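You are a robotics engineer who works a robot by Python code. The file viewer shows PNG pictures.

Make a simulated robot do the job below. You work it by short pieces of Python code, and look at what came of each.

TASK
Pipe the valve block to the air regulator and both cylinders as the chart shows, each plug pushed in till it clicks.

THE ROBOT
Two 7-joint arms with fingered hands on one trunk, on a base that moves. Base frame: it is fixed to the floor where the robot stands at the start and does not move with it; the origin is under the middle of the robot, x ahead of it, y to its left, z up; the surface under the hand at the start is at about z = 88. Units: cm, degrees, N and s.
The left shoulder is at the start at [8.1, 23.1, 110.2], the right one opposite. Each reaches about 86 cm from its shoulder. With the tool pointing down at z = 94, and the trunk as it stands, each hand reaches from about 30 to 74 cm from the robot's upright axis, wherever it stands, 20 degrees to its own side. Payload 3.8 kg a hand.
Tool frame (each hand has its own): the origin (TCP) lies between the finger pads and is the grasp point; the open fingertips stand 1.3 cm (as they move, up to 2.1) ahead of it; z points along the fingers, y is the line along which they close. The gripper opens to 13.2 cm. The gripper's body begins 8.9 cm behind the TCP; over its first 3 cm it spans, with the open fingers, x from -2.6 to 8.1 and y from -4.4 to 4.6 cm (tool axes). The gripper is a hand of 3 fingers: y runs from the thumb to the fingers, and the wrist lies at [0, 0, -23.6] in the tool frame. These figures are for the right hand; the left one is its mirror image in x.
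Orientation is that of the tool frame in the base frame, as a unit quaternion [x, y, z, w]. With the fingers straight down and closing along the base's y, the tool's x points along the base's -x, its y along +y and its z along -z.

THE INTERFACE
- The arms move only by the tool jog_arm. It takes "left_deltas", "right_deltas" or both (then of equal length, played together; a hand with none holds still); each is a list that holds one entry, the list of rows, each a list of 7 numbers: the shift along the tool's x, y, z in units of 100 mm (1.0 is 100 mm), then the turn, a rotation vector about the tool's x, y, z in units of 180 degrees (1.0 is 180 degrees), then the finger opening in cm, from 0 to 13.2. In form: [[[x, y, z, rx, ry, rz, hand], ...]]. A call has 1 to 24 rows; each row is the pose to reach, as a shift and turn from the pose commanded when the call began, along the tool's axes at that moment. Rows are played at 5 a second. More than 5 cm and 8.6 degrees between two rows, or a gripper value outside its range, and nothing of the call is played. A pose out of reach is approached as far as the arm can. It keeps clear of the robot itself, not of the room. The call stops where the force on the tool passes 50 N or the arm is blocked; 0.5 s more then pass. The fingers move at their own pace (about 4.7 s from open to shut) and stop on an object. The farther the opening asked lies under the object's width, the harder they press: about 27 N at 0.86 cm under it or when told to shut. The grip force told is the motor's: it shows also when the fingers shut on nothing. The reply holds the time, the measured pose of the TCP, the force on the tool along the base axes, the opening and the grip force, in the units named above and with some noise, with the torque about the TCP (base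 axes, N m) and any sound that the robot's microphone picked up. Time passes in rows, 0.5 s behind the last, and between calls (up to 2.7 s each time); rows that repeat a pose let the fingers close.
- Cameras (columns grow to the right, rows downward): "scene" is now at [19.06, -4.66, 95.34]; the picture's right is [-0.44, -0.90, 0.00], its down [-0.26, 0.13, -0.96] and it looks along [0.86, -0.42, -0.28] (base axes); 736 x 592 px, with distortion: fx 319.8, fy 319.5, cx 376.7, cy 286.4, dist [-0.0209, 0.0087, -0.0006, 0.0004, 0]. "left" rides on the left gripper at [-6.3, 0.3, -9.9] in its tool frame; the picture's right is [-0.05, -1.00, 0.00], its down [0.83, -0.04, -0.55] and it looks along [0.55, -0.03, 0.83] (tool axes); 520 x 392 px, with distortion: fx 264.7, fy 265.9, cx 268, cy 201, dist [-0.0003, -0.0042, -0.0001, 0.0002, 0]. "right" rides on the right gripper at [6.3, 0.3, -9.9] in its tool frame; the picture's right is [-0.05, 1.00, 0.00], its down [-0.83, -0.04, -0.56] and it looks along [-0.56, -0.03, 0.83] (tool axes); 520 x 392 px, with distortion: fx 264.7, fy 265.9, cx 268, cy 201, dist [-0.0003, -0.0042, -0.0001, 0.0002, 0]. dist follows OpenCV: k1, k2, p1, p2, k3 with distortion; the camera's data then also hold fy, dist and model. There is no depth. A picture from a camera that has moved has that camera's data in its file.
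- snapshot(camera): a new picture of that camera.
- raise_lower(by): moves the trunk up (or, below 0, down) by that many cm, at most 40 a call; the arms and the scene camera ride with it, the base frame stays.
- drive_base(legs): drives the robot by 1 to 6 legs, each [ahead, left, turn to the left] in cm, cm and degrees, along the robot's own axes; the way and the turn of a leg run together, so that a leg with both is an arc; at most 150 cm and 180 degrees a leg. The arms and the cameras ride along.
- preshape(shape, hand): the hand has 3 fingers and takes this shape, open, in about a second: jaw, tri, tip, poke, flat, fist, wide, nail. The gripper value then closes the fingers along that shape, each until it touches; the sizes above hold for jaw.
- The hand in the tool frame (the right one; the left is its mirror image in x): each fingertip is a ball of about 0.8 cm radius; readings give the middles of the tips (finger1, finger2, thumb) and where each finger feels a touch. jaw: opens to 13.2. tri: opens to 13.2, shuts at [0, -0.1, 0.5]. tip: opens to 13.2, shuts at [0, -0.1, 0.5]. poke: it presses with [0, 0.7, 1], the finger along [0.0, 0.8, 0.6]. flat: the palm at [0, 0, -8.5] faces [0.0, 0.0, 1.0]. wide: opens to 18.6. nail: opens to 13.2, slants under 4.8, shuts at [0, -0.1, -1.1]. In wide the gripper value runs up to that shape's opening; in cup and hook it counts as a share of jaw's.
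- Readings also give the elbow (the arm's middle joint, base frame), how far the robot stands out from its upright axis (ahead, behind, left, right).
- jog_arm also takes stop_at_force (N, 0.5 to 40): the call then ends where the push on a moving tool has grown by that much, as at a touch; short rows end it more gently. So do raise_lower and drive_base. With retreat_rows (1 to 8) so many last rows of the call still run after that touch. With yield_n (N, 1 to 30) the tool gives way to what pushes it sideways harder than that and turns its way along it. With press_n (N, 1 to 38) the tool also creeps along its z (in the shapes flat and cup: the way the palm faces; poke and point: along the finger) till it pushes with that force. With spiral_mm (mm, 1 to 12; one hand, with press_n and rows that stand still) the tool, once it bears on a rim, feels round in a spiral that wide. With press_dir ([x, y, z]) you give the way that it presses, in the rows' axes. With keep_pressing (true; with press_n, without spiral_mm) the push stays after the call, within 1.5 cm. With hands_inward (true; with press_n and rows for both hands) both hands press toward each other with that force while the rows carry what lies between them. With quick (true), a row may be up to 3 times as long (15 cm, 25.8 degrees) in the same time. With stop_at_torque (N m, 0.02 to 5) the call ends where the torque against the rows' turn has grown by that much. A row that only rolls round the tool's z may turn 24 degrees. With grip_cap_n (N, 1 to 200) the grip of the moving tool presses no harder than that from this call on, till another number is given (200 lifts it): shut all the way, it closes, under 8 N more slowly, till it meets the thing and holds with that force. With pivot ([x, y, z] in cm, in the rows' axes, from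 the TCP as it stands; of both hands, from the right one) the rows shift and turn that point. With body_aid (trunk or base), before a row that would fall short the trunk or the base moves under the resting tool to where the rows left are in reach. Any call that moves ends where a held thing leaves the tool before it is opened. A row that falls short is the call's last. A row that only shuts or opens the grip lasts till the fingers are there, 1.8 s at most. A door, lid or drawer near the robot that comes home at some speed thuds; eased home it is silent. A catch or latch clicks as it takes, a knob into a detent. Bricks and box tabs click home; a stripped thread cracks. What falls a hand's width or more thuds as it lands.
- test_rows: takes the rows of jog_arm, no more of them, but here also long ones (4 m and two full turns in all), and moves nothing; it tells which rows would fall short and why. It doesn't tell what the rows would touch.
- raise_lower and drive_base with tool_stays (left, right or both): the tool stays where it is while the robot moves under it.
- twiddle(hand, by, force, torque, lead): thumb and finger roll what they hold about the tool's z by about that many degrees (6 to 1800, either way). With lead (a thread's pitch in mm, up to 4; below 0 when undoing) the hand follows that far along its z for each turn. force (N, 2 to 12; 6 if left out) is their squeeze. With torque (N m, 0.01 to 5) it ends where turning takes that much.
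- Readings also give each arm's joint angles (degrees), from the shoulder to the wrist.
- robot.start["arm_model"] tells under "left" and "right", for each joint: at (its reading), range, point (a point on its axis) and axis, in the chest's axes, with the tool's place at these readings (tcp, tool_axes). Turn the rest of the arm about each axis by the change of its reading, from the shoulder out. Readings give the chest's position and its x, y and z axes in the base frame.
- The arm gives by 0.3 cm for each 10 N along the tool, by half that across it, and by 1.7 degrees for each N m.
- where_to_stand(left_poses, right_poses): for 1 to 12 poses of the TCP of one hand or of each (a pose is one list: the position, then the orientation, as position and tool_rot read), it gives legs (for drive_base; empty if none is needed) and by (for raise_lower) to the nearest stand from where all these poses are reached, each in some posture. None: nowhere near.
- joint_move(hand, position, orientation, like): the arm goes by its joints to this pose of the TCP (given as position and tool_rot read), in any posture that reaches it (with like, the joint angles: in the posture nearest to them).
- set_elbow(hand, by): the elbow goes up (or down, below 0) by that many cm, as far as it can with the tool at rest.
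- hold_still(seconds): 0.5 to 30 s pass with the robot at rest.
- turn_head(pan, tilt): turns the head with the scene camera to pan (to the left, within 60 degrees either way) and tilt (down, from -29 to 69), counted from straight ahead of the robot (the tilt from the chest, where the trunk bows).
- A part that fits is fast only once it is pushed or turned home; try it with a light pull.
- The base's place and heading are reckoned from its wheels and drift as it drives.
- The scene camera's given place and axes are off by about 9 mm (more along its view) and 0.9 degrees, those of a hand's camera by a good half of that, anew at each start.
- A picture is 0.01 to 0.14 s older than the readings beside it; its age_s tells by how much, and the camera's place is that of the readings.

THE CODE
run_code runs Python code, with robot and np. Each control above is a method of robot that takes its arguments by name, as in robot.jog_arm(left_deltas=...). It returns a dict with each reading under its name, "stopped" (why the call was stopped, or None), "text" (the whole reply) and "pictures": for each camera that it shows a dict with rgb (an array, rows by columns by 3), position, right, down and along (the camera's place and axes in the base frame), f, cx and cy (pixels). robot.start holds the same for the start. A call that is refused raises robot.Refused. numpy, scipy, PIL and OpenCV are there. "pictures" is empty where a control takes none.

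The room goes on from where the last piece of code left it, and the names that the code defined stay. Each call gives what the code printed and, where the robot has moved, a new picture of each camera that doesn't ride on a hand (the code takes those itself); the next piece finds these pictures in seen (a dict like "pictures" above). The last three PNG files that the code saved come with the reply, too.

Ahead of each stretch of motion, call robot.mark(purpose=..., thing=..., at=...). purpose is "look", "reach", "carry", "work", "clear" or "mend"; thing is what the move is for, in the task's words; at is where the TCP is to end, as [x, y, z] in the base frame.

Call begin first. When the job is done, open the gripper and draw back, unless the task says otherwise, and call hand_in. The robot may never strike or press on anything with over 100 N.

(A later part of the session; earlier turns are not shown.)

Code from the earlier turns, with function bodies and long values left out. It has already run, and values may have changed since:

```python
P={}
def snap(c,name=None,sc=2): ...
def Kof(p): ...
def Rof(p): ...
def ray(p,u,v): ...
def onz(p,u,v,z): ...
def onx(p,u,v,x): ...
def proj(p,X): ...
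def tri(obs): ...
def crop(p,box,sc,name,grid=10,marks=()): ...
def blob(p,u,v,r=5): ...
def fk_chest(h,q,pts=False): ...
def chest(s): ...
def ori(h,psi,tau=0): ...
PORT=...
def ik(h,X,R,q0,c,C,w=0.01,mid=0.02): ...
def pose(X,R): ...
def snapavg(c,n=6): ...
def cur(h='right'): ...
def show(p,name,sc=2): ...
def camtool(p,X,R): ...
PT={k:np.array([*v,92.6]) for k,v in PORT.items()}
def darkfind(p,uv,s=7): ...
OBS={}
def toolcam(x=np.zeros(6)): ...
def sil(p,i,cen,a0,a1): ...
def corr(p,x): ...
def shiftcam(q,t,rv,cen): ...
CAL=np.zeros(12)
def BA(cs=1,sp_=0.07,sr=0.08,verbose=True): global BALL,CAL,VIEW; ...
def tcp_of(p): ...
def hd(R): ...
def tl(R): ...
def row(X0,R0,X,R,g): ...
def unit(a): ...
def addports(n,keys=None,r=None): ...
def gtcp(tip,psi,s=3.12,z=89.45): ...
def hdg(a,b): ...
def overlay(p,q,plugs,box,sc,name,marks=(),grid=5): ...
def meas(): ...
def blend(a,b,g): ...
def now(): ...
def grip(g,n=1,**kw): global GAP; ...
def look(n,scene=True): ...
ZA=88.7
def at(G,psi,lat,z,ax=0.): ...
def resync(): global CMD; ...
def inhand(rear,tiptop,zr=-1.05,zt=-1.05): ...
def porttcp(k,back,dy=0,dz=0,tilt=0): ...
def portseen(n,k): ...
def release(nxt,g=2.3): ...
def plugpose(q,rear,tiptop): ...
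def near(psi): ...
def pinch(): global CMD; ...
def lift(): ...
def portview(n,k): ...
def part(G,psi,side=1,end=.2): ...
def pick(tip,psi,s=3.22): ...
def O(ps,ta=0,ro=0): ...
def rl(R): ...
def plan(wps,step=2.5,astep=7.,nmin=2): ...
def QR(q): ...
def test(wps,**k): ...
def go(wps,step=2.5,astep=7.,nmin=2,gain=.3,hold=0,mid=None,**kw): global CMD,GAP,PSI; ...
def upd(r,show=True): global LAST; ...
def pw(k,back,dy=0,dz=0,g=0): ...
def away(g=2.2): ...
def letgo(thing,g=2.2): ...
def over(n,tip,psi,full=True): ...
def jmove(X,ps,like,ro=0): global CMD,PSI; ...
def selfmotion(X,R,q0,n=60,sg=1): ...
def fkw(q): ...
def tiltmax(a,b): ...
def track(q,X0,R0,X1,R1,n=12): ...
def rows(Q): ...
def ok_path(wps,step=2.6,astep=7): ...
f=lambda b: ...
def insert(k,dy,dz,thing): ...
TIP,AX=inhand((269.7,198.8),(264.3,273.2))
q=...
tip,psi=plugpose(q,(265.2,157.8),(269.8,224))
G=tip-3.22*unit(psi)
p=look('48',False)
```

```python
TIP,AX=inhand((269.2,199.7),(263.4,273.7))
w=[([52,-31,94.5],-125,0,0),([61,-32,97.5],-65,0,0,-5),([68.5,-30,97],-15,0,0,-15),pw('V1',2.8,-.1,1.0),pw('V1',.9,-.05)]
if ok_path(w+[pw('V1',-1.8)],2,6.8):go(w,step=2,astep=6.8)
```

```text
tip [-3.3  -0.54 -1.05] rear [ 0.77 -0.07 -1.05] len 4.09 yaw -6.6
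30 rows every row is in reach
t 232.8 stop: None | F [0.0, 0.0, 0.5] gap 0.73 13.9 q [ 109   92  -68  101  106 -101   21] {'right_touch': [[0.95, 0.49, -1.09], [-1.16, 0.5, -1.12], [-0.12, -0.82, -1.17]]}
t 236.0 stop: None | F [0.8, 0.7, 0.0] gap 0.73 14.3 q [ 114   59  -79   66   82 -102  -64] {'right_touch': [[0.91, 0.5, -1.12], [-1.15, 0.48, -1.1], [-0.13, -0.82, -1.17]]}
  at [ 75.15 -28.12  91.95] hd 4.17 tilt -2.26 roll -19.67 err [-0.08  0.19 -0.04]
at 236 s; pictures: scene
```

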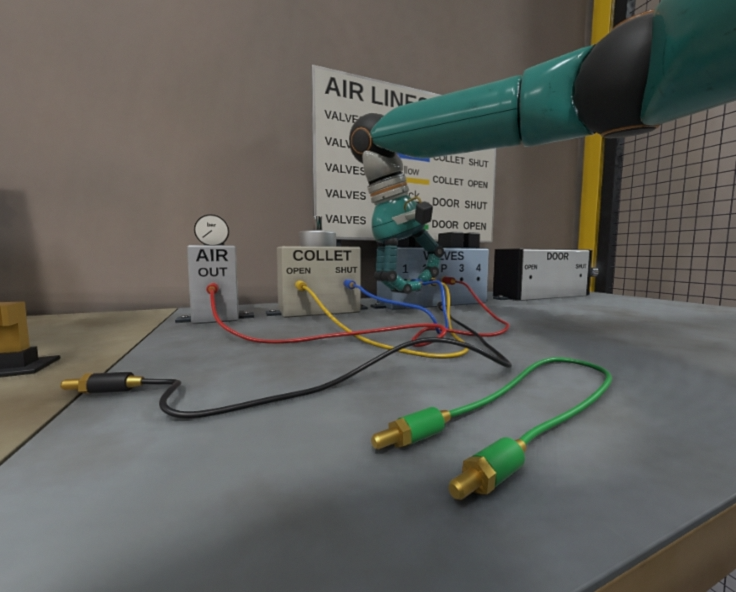

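```python
dy,dz=portview('49','V1');show(P['r49'],'b')
```

```text
port px [260.01 282.69] pred [261.59 282.58] dy -0.11 dz 0.05
at 236 s; pictures: a.png, b.png
```

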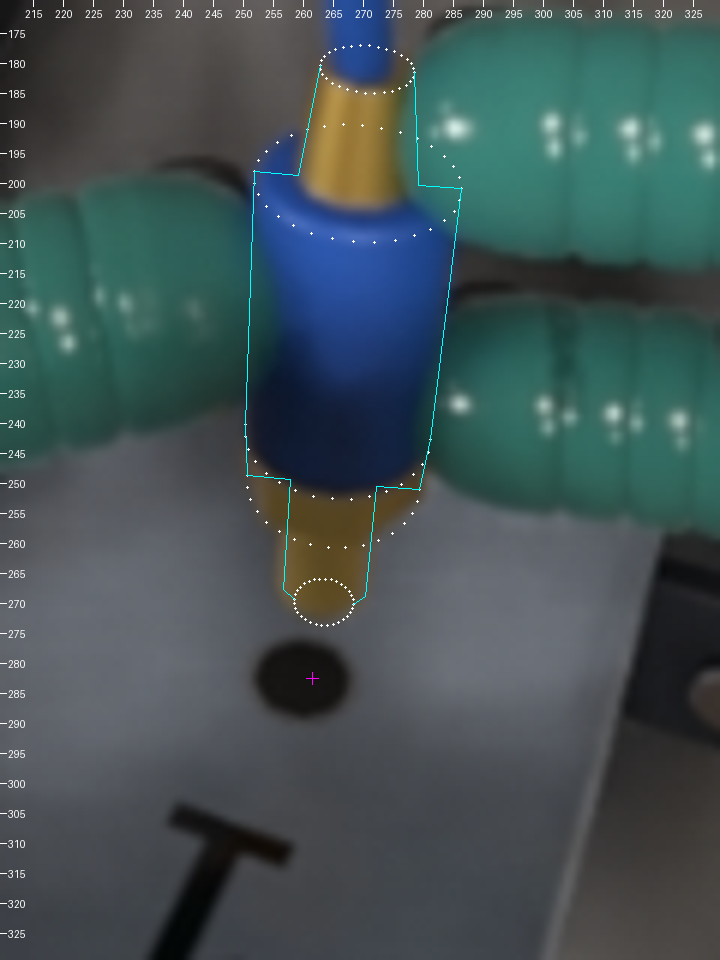

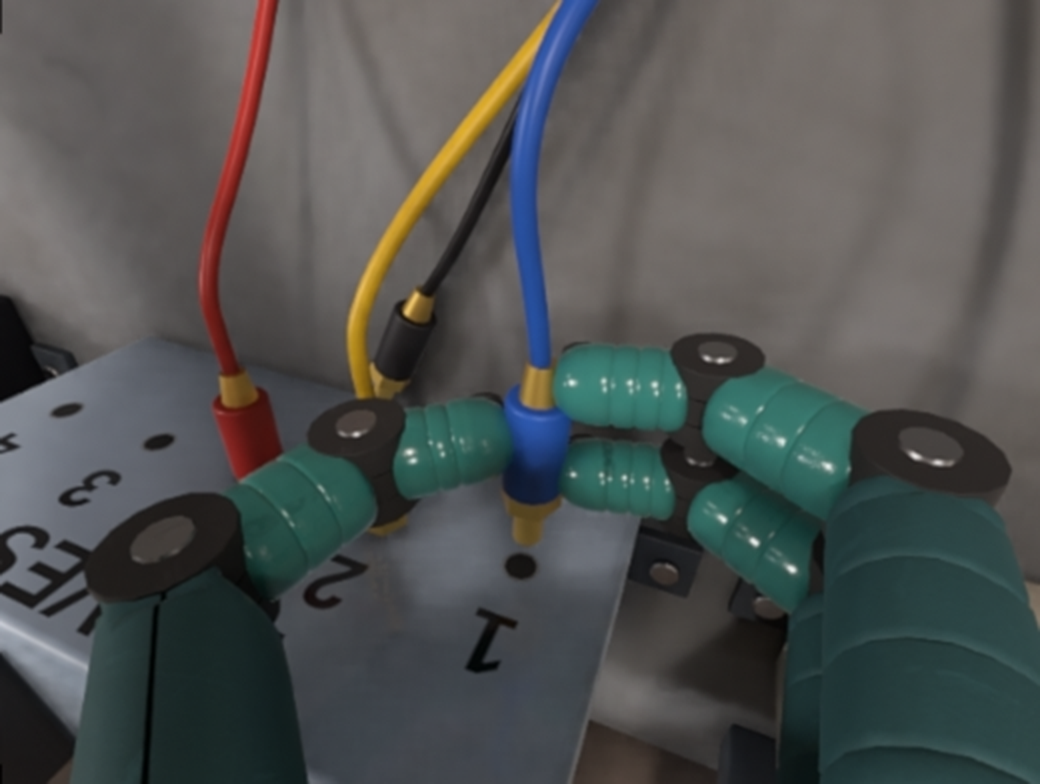

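```python
TIP,AX=inhand((269.3,199.3),(263.4,272.6))
ok=insert('V1',dy,dz,'blue plug into VALVES 1');print(ok)
p=look('50');overlay(p,toolcam(CAL),[(TIP,AX)],(210,170,330,300),4,'a');crop(P['s50'],(40,345,200,425),7,'b',10)
```

```text
tip [-3.22 -0.53 -1.05] rear [ 0.78 -0.06 -1.05] len 4.04 yaw -6.7
t 238.2 stop: None | F [-3.4, 0.2, -1.0] gap 0.63 19.7 q [ 114   56  -79   61   81 -101  -67] {'right_touch': [[0.89, 0.65, -1.1], [-1.05, 0.45, -1.08], [-0.13, -0.61, -1.15]]}
  at [ 76.6  -28.33  92.  ] hd 4.77 tilt -2.21 roll -19.82 err [-0.2   0.1  -0.03]
t 240.1 stop: None | F [-10.7, 0.7, 0.9] gap 0.55 19.8 q [ 115   54  -80   56   80 -101  -70] {'right_touch': [[0.92, 0.56, -1.04], [-1.07, 0.51, -1.1], [-0.13, -0.89, -1.1]], 'heard': 'snap'}
  at [ 77.65 -28.37  92.01] hd 4.58 tilt -2.31 roll -19.77 err [-0.3   0.09 -0.02]
t 241.5 stop: None | F [5.5, 0.3, 0.0] gap 0.55 19.8 q [ 116   55  -82   58   82 -100  -69] {'right_touch': [[0.9, 0.46, -1.03], [-1.11, 0.46, -1.23], [-0.12, -0.85, -1.07]]}
  at [ 77.47 -28.31  92.07] hd 4.58 tilt -1.98 roll -19.69 err [0.27 0.13 0.04]
True
at 242 s; pictures: scene, a.png, b.png
```

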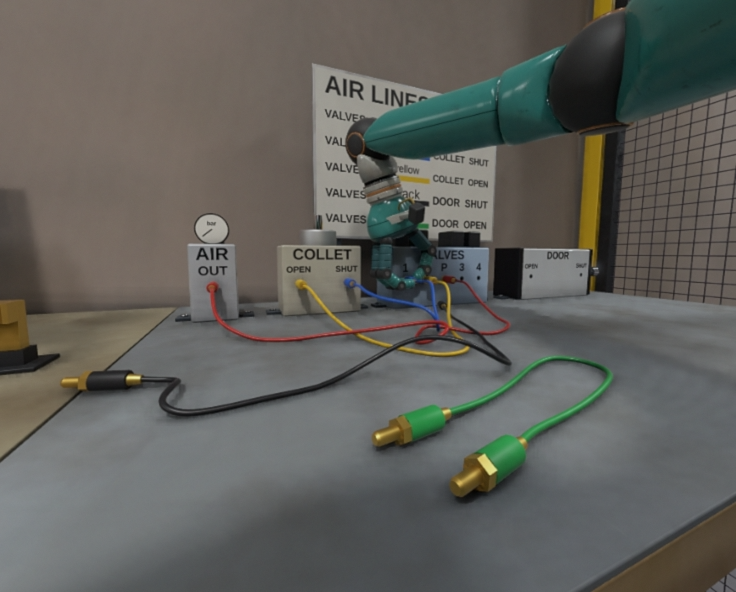

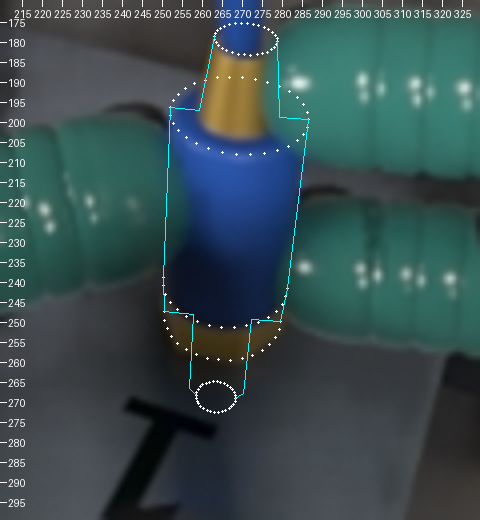

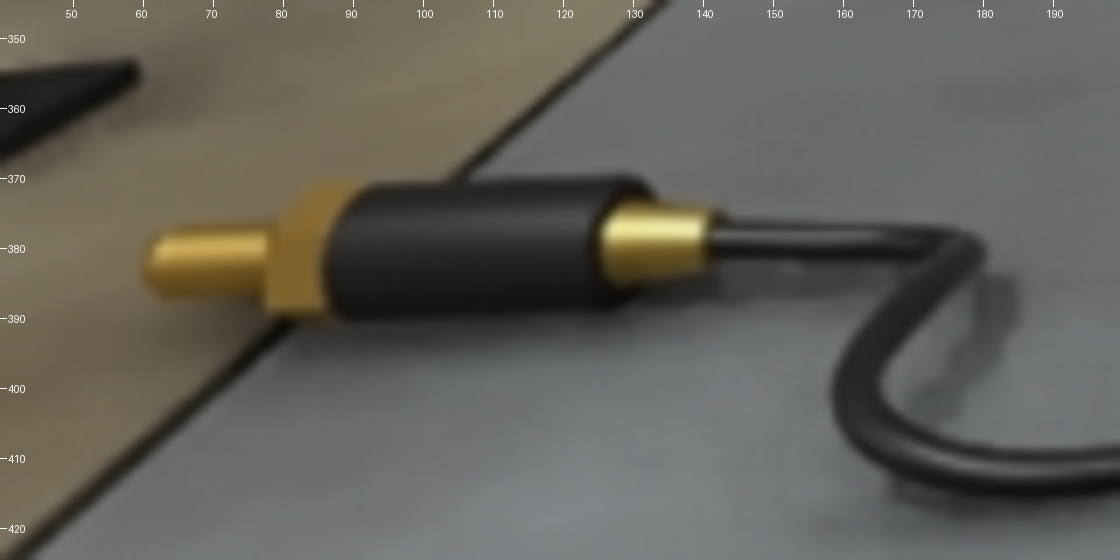

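```python
qs=corr(P['s50'],CAL);r_=onz(qs,128,379,ZA);t_=onz(qs,61,382,ZA);psi=hdg(t_,r_);print(r_,t_,psi,np.linalg.norm(t_-r_))
tip=(t_+r_+4.1*unit(psi))/2;G=tip-3.22*unit(psi)
w=away()+[([64,-11,99],40,0,2.5,-3),(at(G,psi,0,95,-2),psi-4,0,2.5),(at(G,psi,0,90.8),psi,0,2.5)]
if ok_path(w+[(at(G,psi,0,87.6),psi,0,2.5)]):
    letgo('blue plug in VALVES 1')
    robot.mark(purpose='reach',thing='black hose plug',at=at(G,psi,0,87.6).tolist())
    go(w,step=2.6,astep=7.5);q=over('51',tip,psi);crop(P['s51'],(330,260,540,380),7,'c',10)
```

```text
[58.24  6.74 88.7 ] [59.47 10.79 88.7 ] 73.14225550890494 4.235341152386709
24 rows every row is in reach
t 243.4 stop: None | F [0.0, 0.3, 1.2] gap 2.34 0.1 q [ 116   55  -82   57   82 -100  -69] {'right_mean force': [-0.1, -0.21, 0.1]}
  tips [[1.3, 1.96, -1.12], [-1.21, 1.88, -1.13], [-0.04, -2.1, -1.19]]
t 247.9 stop: None | F [-0.7, 0.1, 0.3] gap 2.44 0.1 q [118  37 -72  95  96 -93 -79] {}
  at [58.55  7.64 90.94] hd 73.15 tilt 0.16 roll 0.01 err [ 0.04 -0.    0.14]
at 248 s; pictures: scene, a.png, b.png, c.png
```

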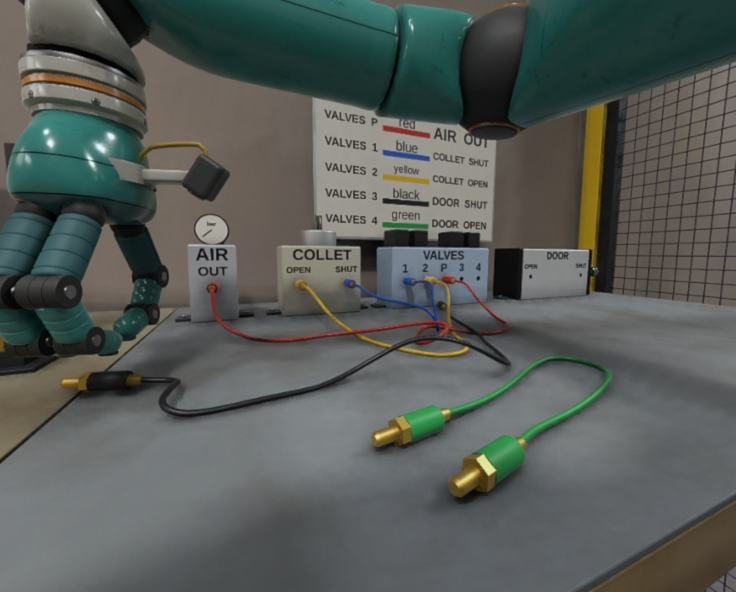

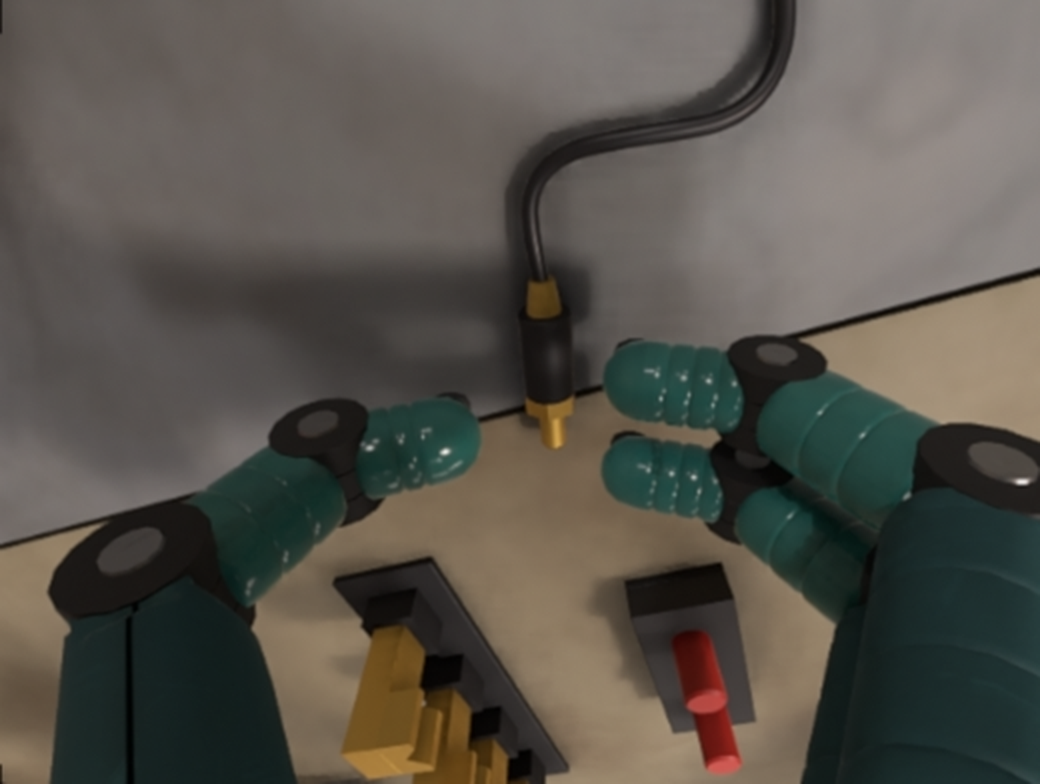

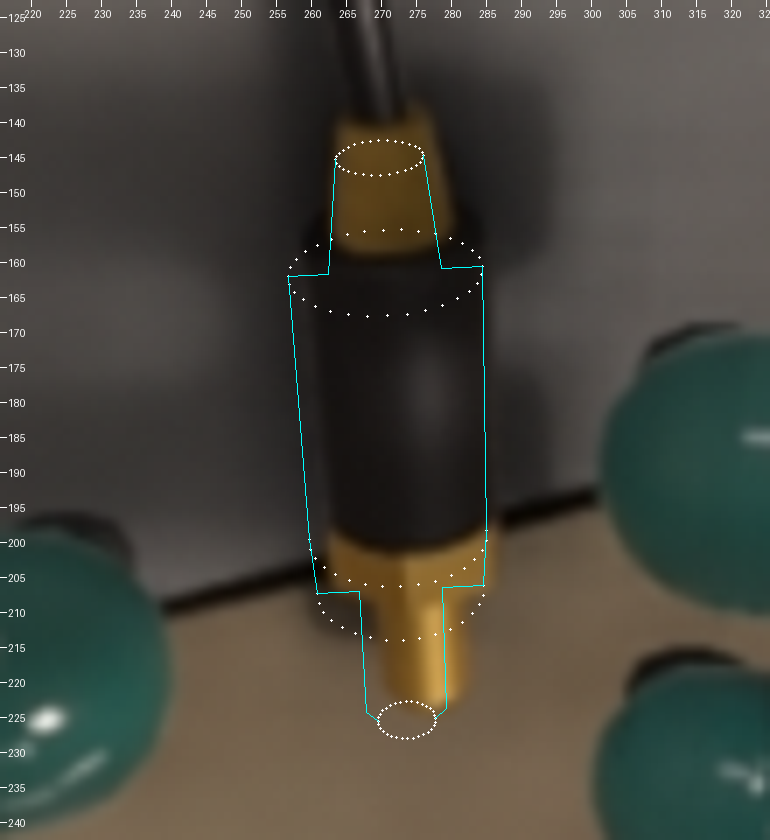

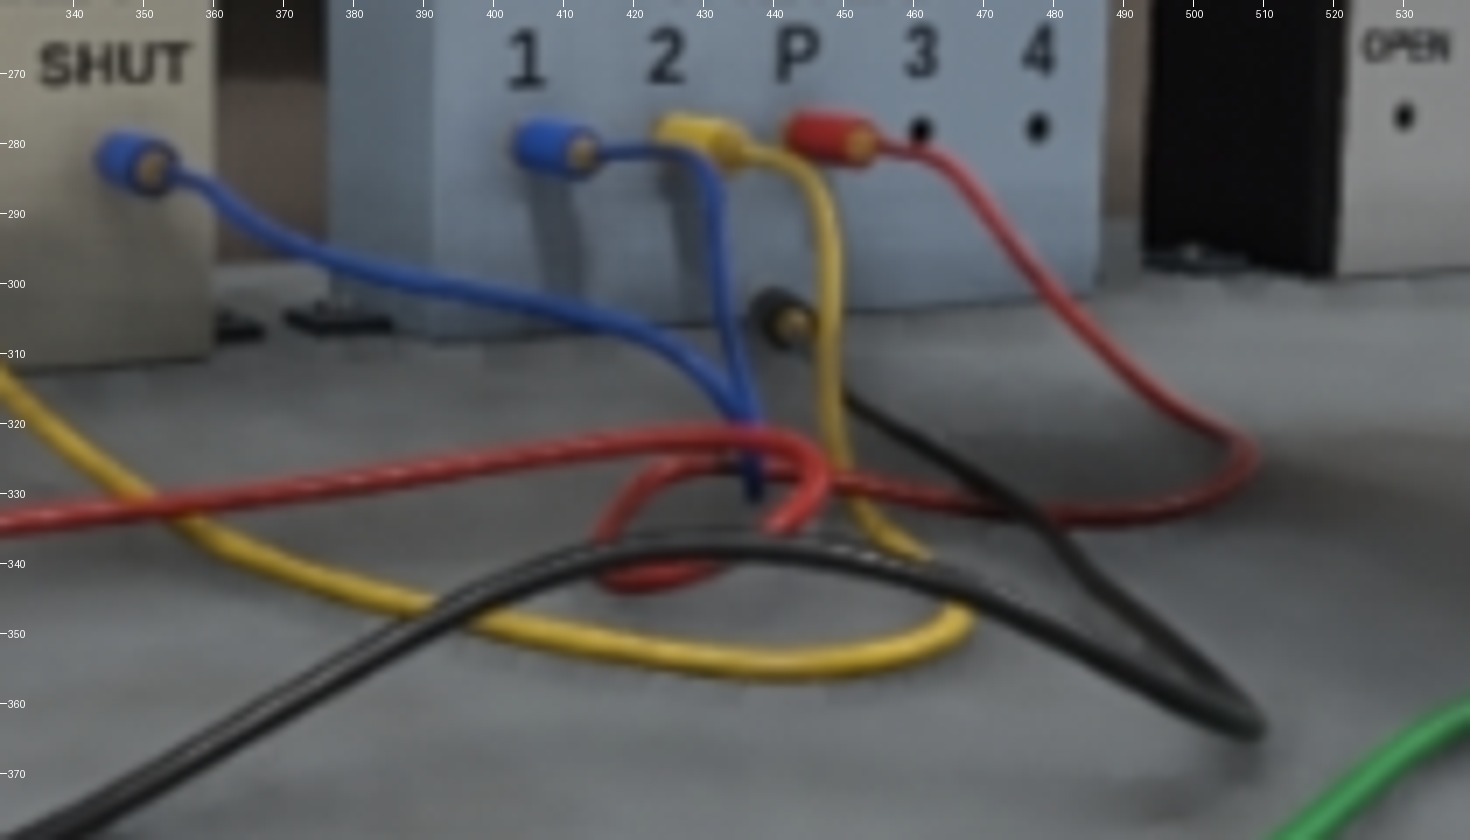

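```python
tip,psi=plugpose(q,(272,156),(276.7,224))
ROLL=0
if pick(tip,psi):
    robot.mark(purpose='carry',thing='black hose, lifted clear and on to DOOR SHUT',at=pw('DS',1)[0].tolist())
    lift()
p=look('52',False);overlay(p,toolcam(CAL),[(TIP,AX)],(220,165,320,285),6,'a')
back=[([58,-33,125],-5,35,0),([62,-32,105],0,5,0),([77,-32,93],0,0,0)]
for top in[([48,-36,150],0,80,0),([52,-36,154],-20,85,0),([50,-36,152],-45,80,0),([50,-36,152],-70,80,0),([56,-36,158],0,90,0)]:
    w=[([57,-3,104],50,10,0),([56,-21,126],15,45,0),top]
    print(top);ok_path(w);ok_path(w+back)
```

```text
len 4.09 psi 74.5 tip [59.19 10.51 88.7 ]
t 249.6 stop: None | F [-0.3, -1.7, 3.1] gap 2.47 0.1 q [115  36 -73  96  93 -91 -79] {'right_touch': [[1.23, 1.8, -0.27], [-1.11, 1.85, -0.22], [0.01, -2.06, -0.29]]}
  at [58.17  7.53 87.61] hd 74.31 tilt 0.12 roll 0.05 err [-0.07  0.1   0.01]
t 251.2 stop: None | F [-0.7, 0.5, 2.1] gap 1.01 4.0 q [115  36 -73  96  93 -91 -79] {'right_mean force': [-0.17, -0.25, 1.58], 'right_touch': [[0.94, 0.86, -0.88], [-1.12, 0.78, -0.66], [-0.03, -0.8, -1.12]]}
  tips [[1.22, 1.17, -1.11], [-1.24, 1.22, -1.11], [-0.01, -1.49, -1.18]]
t 252.1 stop: None | F [0.1, -0.4, 0.5] gap 0.96 3.9 q [115  36 -73  96  94 -92 -79] {'right_touch': [[0.83, 0.67, -1.03], [-1.11, 0.54, -0.99], [0.04, -0.75, -1.13]]}
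  at [58.21  7.58 88.6 ] hd 74.47 tilt 0.05 roll -0.05 err [-0.01  0.12  0.08]
t 253.4 stop: None | F [0.2, 0.7, -0.4] gap 0.8 13.9 q [116  36 -72  96  95 -93 -79] {'right_touch': [[0.83, 0.65, -1.13], [-1.07, 0.53, -1.12], [-0.14, -0.68, -1.12]]}
  at [58.23  7.58 89.76] hd 74.30 tilt 0.10 roll -0.00 err [0.01 0.08 0.01]
([48, -36, 150], 0, 80, 0)
31 rows every row is in reach
56 rows every row is in reach
([52, -36, 154], -20, 85, 0)
32 rows every row is in reach
58 rows every row is in reach
([50, -36, 152], -45, 80, 0)
31 rows right hand would fall short: row 20, 21, 22, 23, 24 (row 20: joint 1, 6 at its end (1 is at the shoulder); short by 0.9 cm and 2.0 degrees; another posture of the arm reaches the last pose; with body_aid the robot looks for a place from which the rows are in reach)
57 rows right hand would fall short: row 11, 12, 13, 14, 15, 16 (row 11: joint 1, 6 at its end (1 is at the shoulder); short by 3.5 cm and 8.0 degrees; another posture of the arm reaches the last pose; with body_aid the robot looks for a place from which the rows are in reach)
([50, -36, 152], -70, 80, 0)
33 rows right hand would fall short: row 19, 20, 21, 22, 23, 24 (row 19: joint 1, 6 at its end (1 is at the shoulder); short by 1.6 cm and 5.0 degrees; another posture of the arm reaches the last pose; with body_aid the robot looks for a place from which the rows are in reach)
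70 rows right hand would fall short: row 10, 11, 12, 13, 14, 15, 16 (row 10: joint 1, 6 at its end (1 is at the shoulder); short by 1.0 cm and 3.0 degrees; another posture of the arm reaches the last pose; with body_aid the robot looks for a place from which the rows are in reach)
([56, -36, 158], 0, 90, 0)
33 rows every row is in reach
61 rows every row is in reach
at 253 s; pictures: scene, a.png
```

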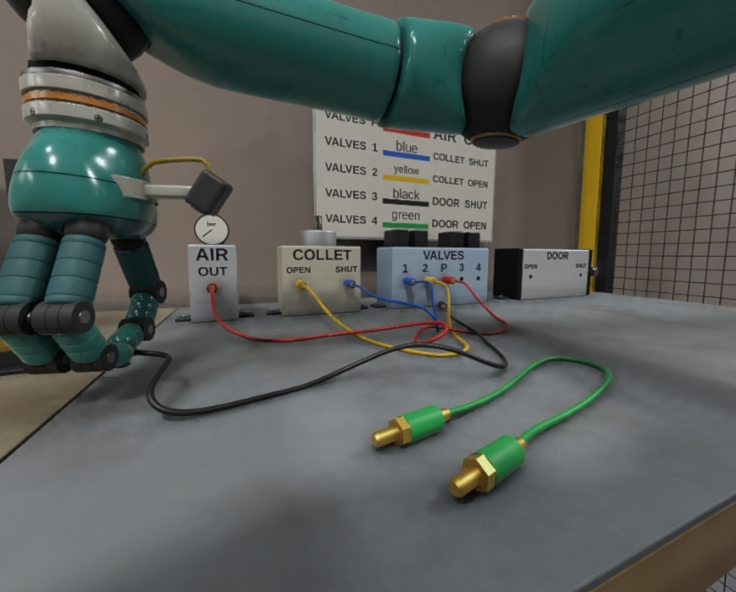

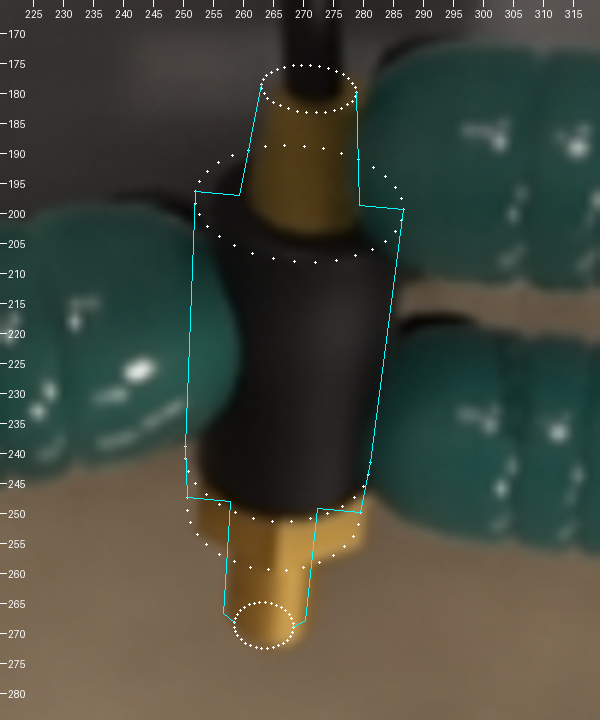

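```python
w=[([57,-3,104],50,10,0),([55,-22,124],15,42,0),([53,-36,138],0,65,0)]
if ok_path(w+[([50,-38,154],-10,80,0)]):go(w,step=3.0,astep=6)
```

```text
33 rows every row is in reach
t 258.4 stop: None | F [0.1, 0.2, -0.3] gap 0.8 14.5 q [ 137  105  -34  102   91 -102  -60] {'right_touch': [[0.94, 0.65, -1.11], [-1.15, 0.51, -1.1], [-0.07, -0.75, -1.08]]}
  at [ 53.05 -35.75 138.15] hd 0.48 tilt 64.98 roll -0.19 err [0.05 0.25 0.15]
at 259 s; pictures: scene
```

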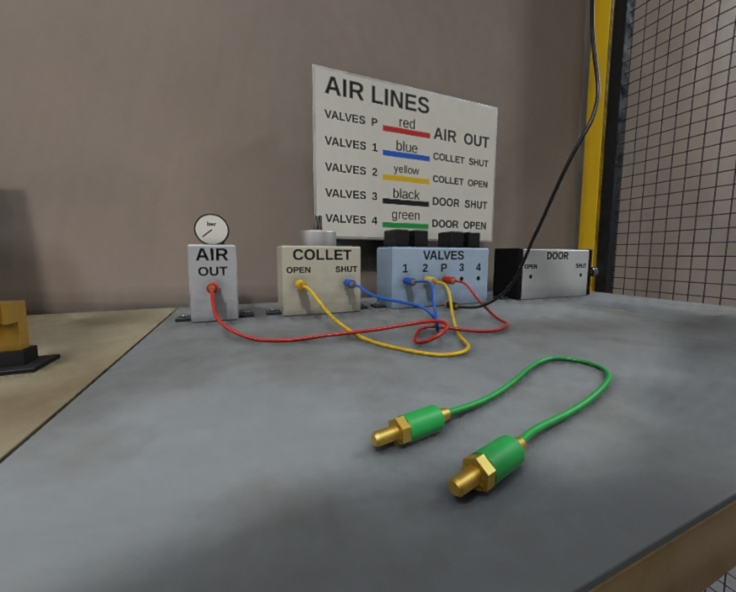

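```python
p=look('53');show(p,'a',1);crop(P['s53'],(380,230,620,380),6,'b',10)
```

```text
at 259 s; pictures: a.png, b.png
```

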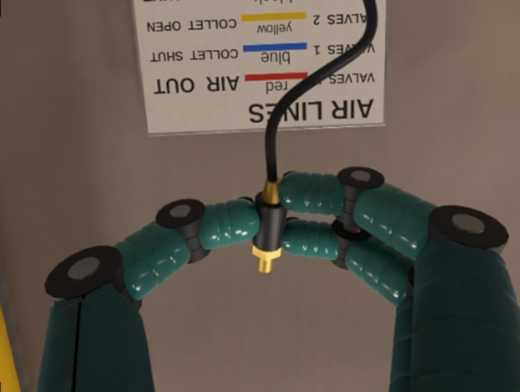

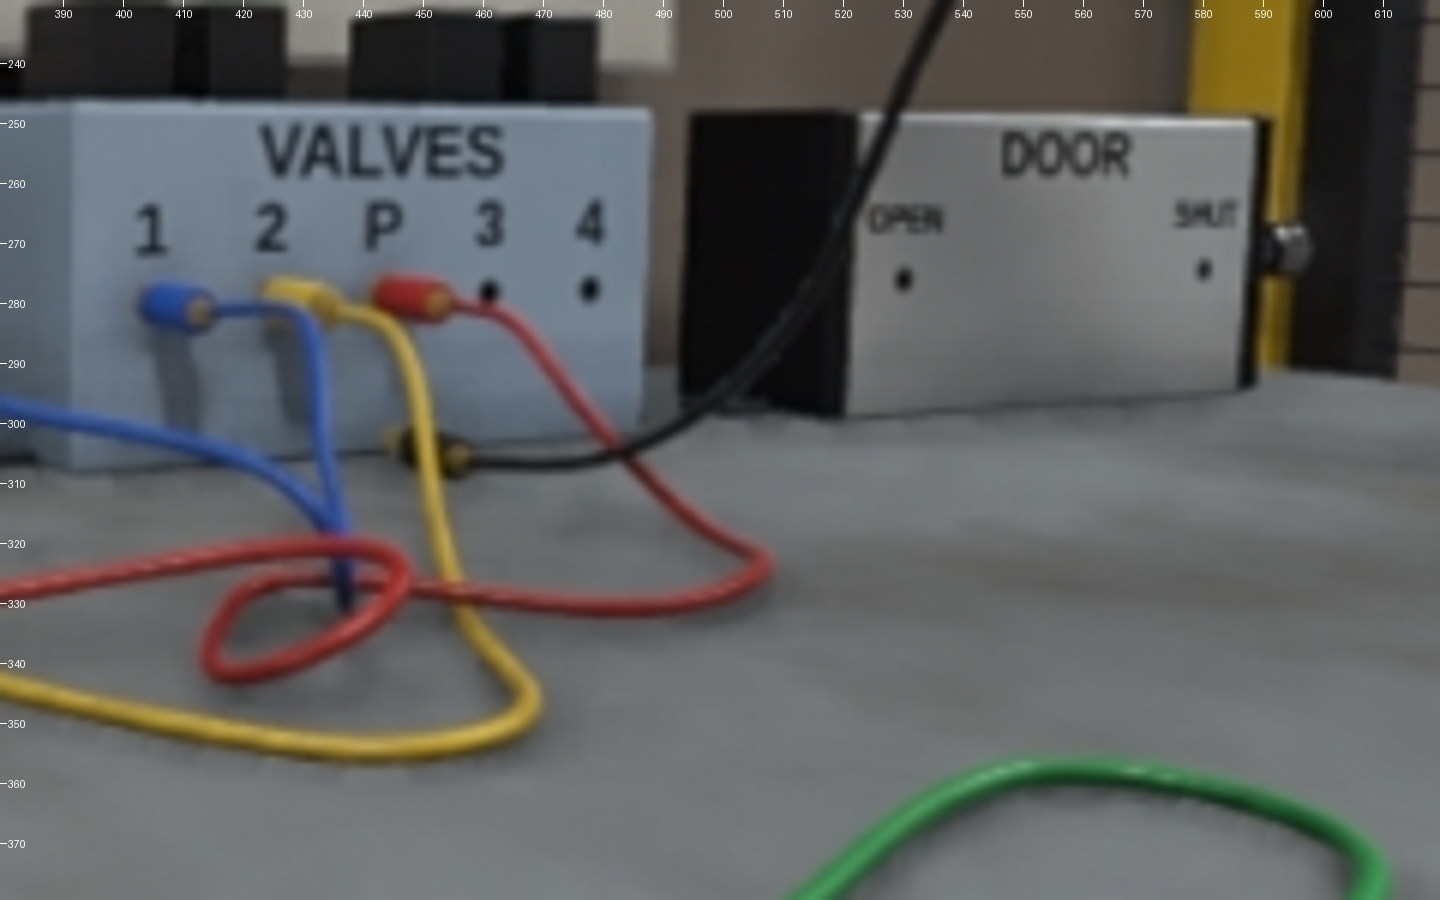

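```python
w=[([53,-34.5,148],0,75,0),([52,-36,155],0,80,0)]
if ok_path(w):go(w,step=.8,astep=4)
```

```text
8 rows every row is in reach
t 263.5 stop: None | F [-0.4, -0.2, -0.8] gap 0.8 14.7 q [ 163   83  -38   76   66 -108  -74] {'right_touch': [[0.9, 0.65, -1.05], [-1.11, 0.51, -1.07], [-0.08, -0.7, -1.08]]}
  at [ 52.11 -35.77 155.15] hd -0.42 tilt 79.99 roll 0.58 err [0.11 0.23 0.15]
at 264 s; pictures: scene
```

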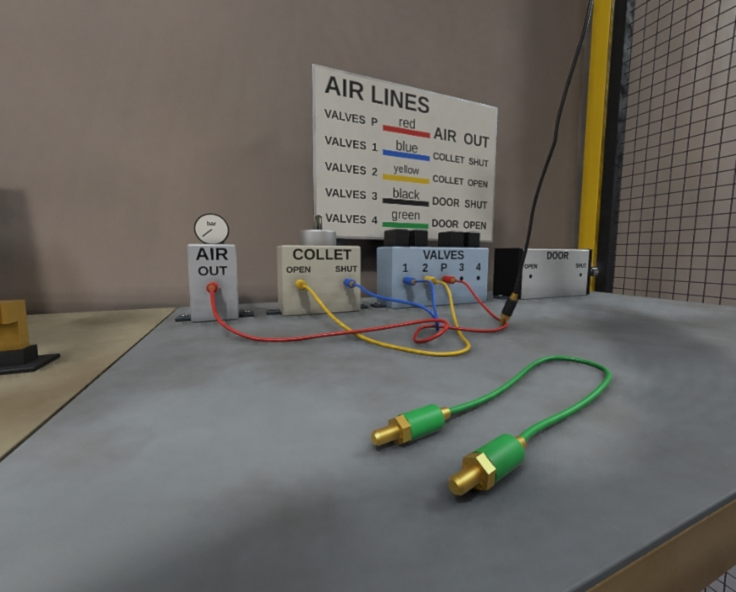

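```python
p=look('54');crop(P['s54'],(400,230,680,390),5,'b',10)
```

```text
at 264 s; pictures: b.png
```

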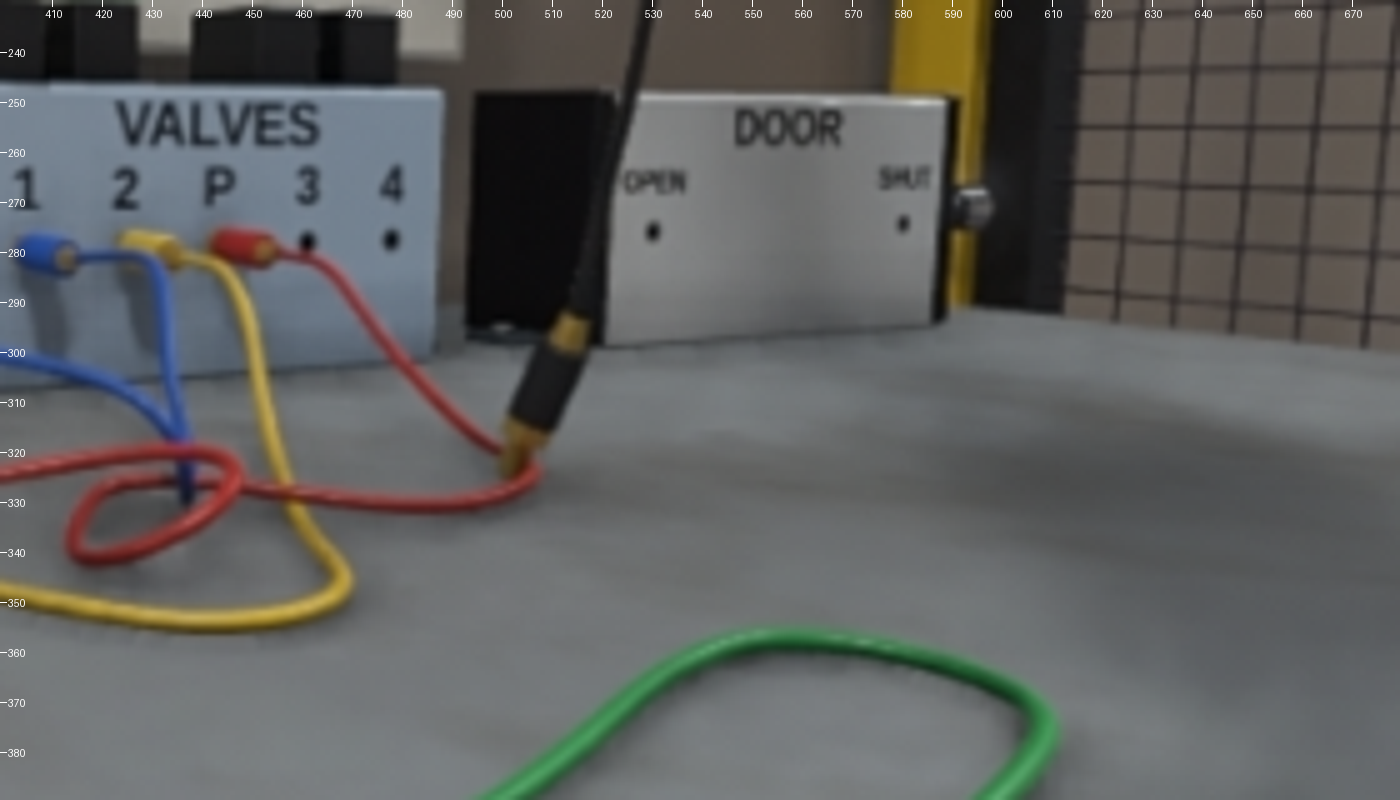

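```python
w=[([59.5,-36,156],0,80,0),([60,-37,159],0,80,0)]
if ok_path(w):go(w,step=1.0,astep=4)
```

```text
6 rows every row is in reach
t 267.1 stop: None | F [-0.1, -0.3, -0.1] gap 0.8 13.7 q [168  72 -43  52  59 -97 -86] {'right_touch': [[0.89, 0.57, -1.08], [-1.09, 0.49, -1.08], [-0.03, -0.65, -1.11]]}
  at [ 60.18 -36.71 159.13] hd -0.30 tilt 80.01 roll 0.44 err [0.18 0.29 0.13]
at 268 s; pictures: scene
```

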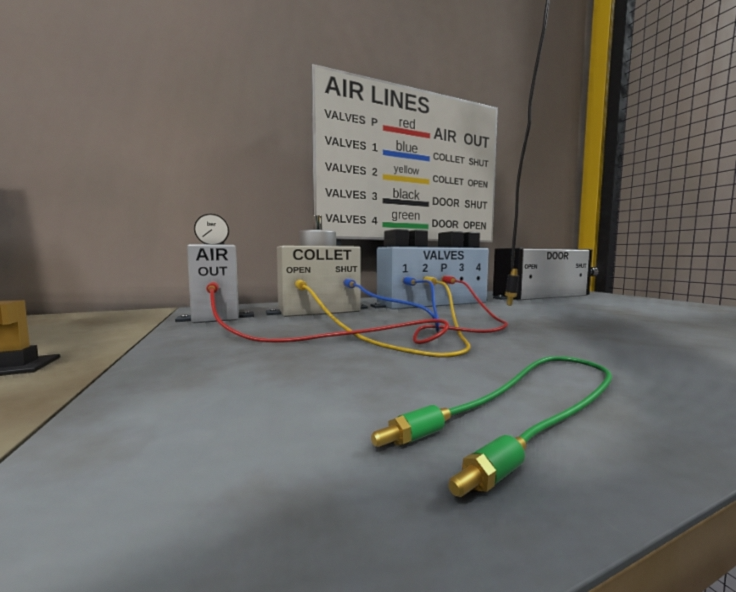

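```python
robot.mark(purpose='carry',thing='black plug to VALVES 3',at=pw('V3',1)[0].tolist())
r=upd(robot.drive_base(legs=[[-1.4,-28,0]]));print(r['robot x, y, heading'],r['left_position'])
STAND=2;CMD=meas();print(CMD[0],hd(CMD[1]),tl(CMD[1]),rl(CMD[1]))
```

```text
t 271.6 stop: None | F [0.6, -0.7, -0.6] gap 0.8 13.5 q [167  72 -43  52  59 -97 -86] {'right_touch': [[0.86, 0.62, -1.11], [-1.11, 0.46, -1.14], [-0.13, -0.63, -1.05]]}
[11.1, -23.27, 0.4] [44.98, -0.1, 116.02]
[ 59.02 -64.94 159.12] 0.7996309427104896 80.01273246167871 -0.5699467108284904
at 272 s; pictures: scene
```

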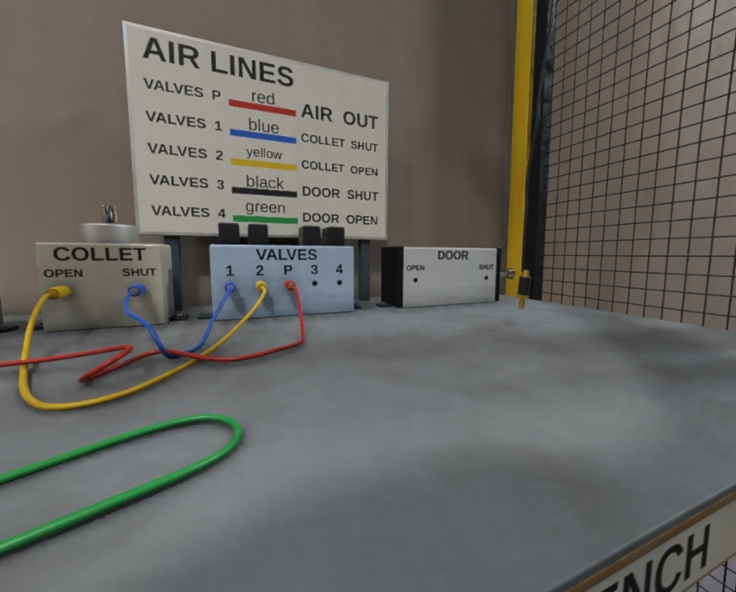

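```python
p=look('55');s=P['s55'];qs=corr(s,CAL)
ks=['V3','V4','DO','DS'];addports('s55',ks)
crop(s,(100,220,560,360),3,'a',20,marks=[proj(qs,PT[k]) for k in ks])
```

```text
V3 [ 0.9 -0.3]; V4 [ 0.9 -0.3]; DO [ 0.6 -0.3]; DS [ 0.3 -0.2];
at 279 s; pictures: a.png
```

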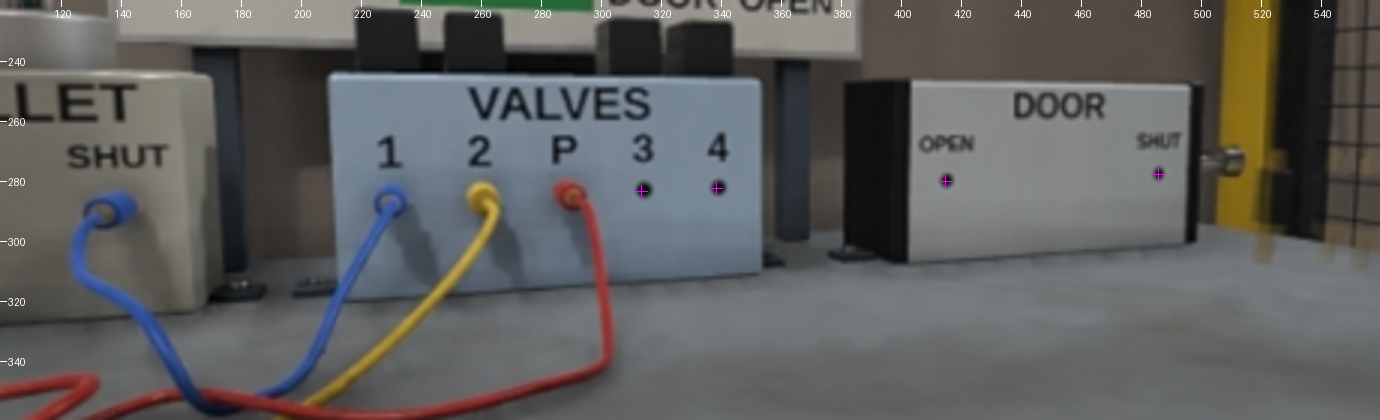

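```python
TIP,AX=inhand((270,199.5),(264,273));ROLL=20;PSI=0.
w=[([56.5,-63,151],0,75,0),([53,-54,132],10,52,0),([56,-46,112],15,22,0,10),([67,-41.5,98],6,5,0,18),pw('V3',3.5,-.5,.7),pw('V3',1.0,-.15)]
if ok_path(w+[pw('V3',-1.8)]):go(w,step=2.0,astep=6,gain=.6)
```

```text
tip [-3.25 -0.51 -1.05] rear [ 0.77 -0.03 -1.05] len 4.05 yaw -6.7
33 rows every row is in reach
t 287.0 stop: None | F [0.4, 0.2, 0.2] gap 0.68 13.4 q [ 124   97  -37  114  110 -100  -47] {'right_touch': [[0.9, 0.66, -1.13], [-1.12, 0.48, -0.97], [-0.11, -0.69, -1.13]]}
t 291.9 stop: None | F [-0.5, -0.4, -0.6] gap 0.68 13.9 q [105  56 -61  65 102 -88 -61] {'right_touch': [[0.93, 0.58, -1.16], [-1.1, 0.51, -1.02], [-0.17, -0.7, -1.13]]}
  at [ 74.89 -39.71  91.97] hd 4.34 tilt 2.48 roll 19.87 err [ 0.09  0.03 -0.08]
at 292 s; pictures: scene
```

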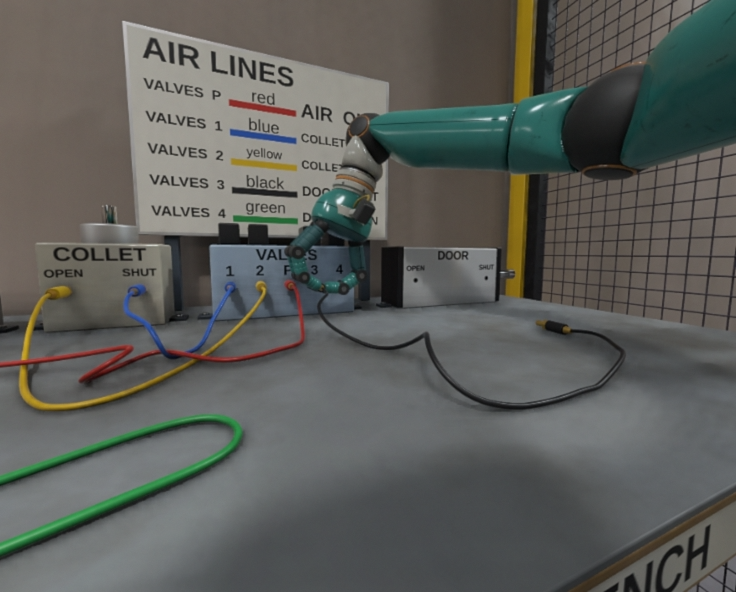

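```python
dy,dz=portview('56','V3');show(P['r56'],'b',1)
```

```text
port px [260.65 284.95] pred [265.78 281.98] dy -0.31 dz 0.11
at 292 s; pictures: a.png, b.png
```

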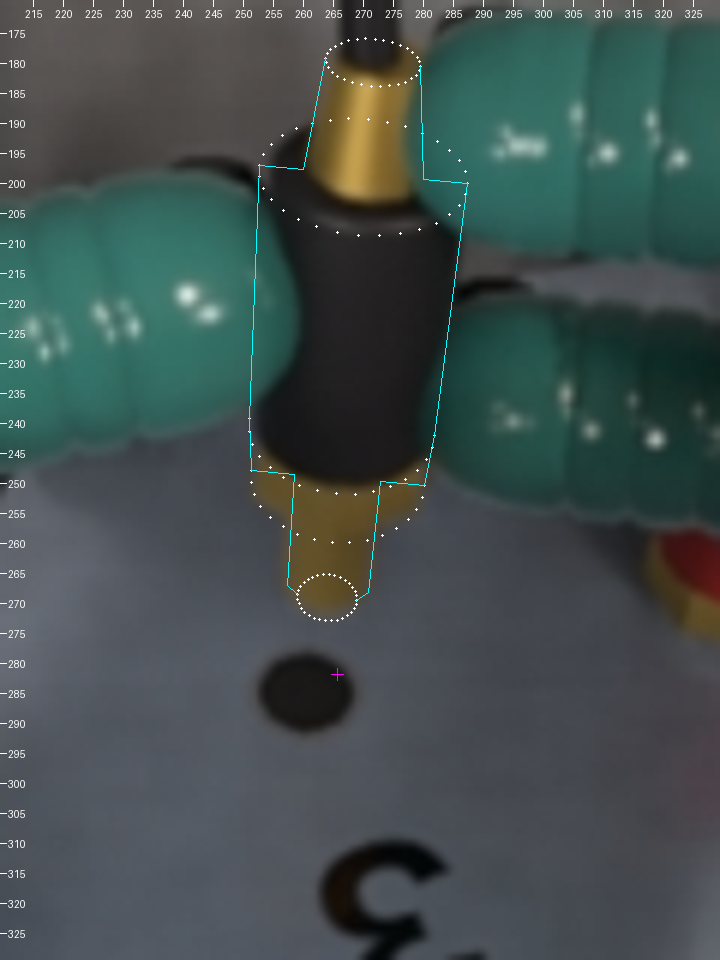

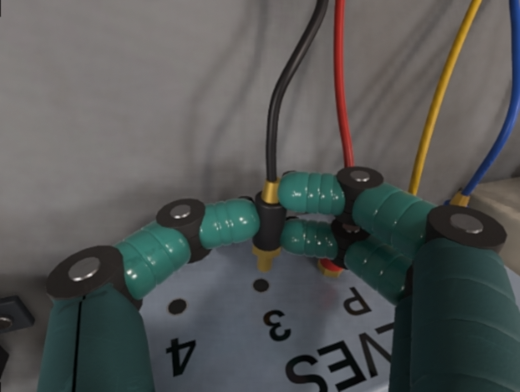

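```python
OBS['r56']['V4']=blob(P['r56'],178,306,14)
BA(cs=2,verbose=False)
for k in('V3','V4','DO','DS'):print(k,PT[k],end=' ')
pp=np.array([PT[k] for k in PORT]);NH=-np.degrees(np.arctan(np.polyfit(pp[:,1],pp[:,0],1)[0]));print(NH)
TIP,AX=inhand((270.3,198.7),(264.4,271.8),-1.05,-1.0)
dy,dz=portseen('r56','V3')
```

```text
cal [ 0.36 -0.08  0.1  -0.56  0.08 -0.04  0.46 -0.28  0.22  0.13  0.26 -0.16  0.84  0.12 -0.09  0.    0.12 -0.17 -0.04] 
sd [0.03 0.03 0.05 0.1  0.11 0.1  0.12 0.18 0.1  0.17 0.12 0.12 0.02 0.19 0.21 0.17 0.18 0.22 0.18]
V3 [ 79.17 -40.46  93.02] V4 [ 79.04 -44.48  93.01] DO [ 78.55 -58.52  93.  ] DS [ 78.02 -74.63  92.98] -1.9700199931200661
tip [-3.23 -0.49 -1.  ] rear [ 0.81 -0.02 -1.05] len 4.07 yaw -6.6
port px [260.65 284.95] pred [261.11 284.76] dy -0.03 dz 0.01
at 292 s; pictures: none, as the robot has not moved
```

```python
ok=insert('V3',dy,dz,'black plug into VALVES 3');print(ok)
p=look('57');overlay(p,toolcam(CAL),[(TIP,AX)],(210,170,330,300),4,'a');crop(P['s57'],(500,295,640,365),7,'b',10)
```

```text
t 294.0 stop: None | F [-3.8, 0.2, -0.6] gap 0.6 19.9 q [107  52 -61  58 102 -89 -65] {'right_touch': [[0.84, 0.59, -1.1], [-1.08, 0.47, -0.99], [-0.05, -0.71, -1.06]]}
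  at [ 76.38 -39.96  92.15] hd 4.40 tilt 2.03 roll 20.12 err [-0.14 -0.01  0.01]
t 296.0 stop: None | F [-12.4, 1.2, -0.5] gap 0.58 19.8 q [108  50 -61  54 102 -90 -66] {'right_touch': [[0.92, 0.62, -1.17], [-1.11, 0.57, -0.97], [-0.16, -0.72, -1.12]], 'heard': 'snap'}
  at [ 77.34 -39.89  92.21] hd 4.17 tilt 2.23 roll 19.95 err [-0.33  0.11  0.07]
t 297.3 stop: None | F [3.8, 0.7, -0.4] gap 0.59 20.0 q [107  51 -61  55 102 -89 -66] {'right_touch': [[0.98, 0.46, -1.0], [-1.12, 0.53, -0.97], [-0.03, -0.72, -1.13]]}
  at [ 77.18 -39.8   92.13] hd 4.10 tilt 2.39 roll 19.97 err [ 0.26  0.16 -0.  ]
True
at 297 s; pictures: scene, a.png, b.png
```

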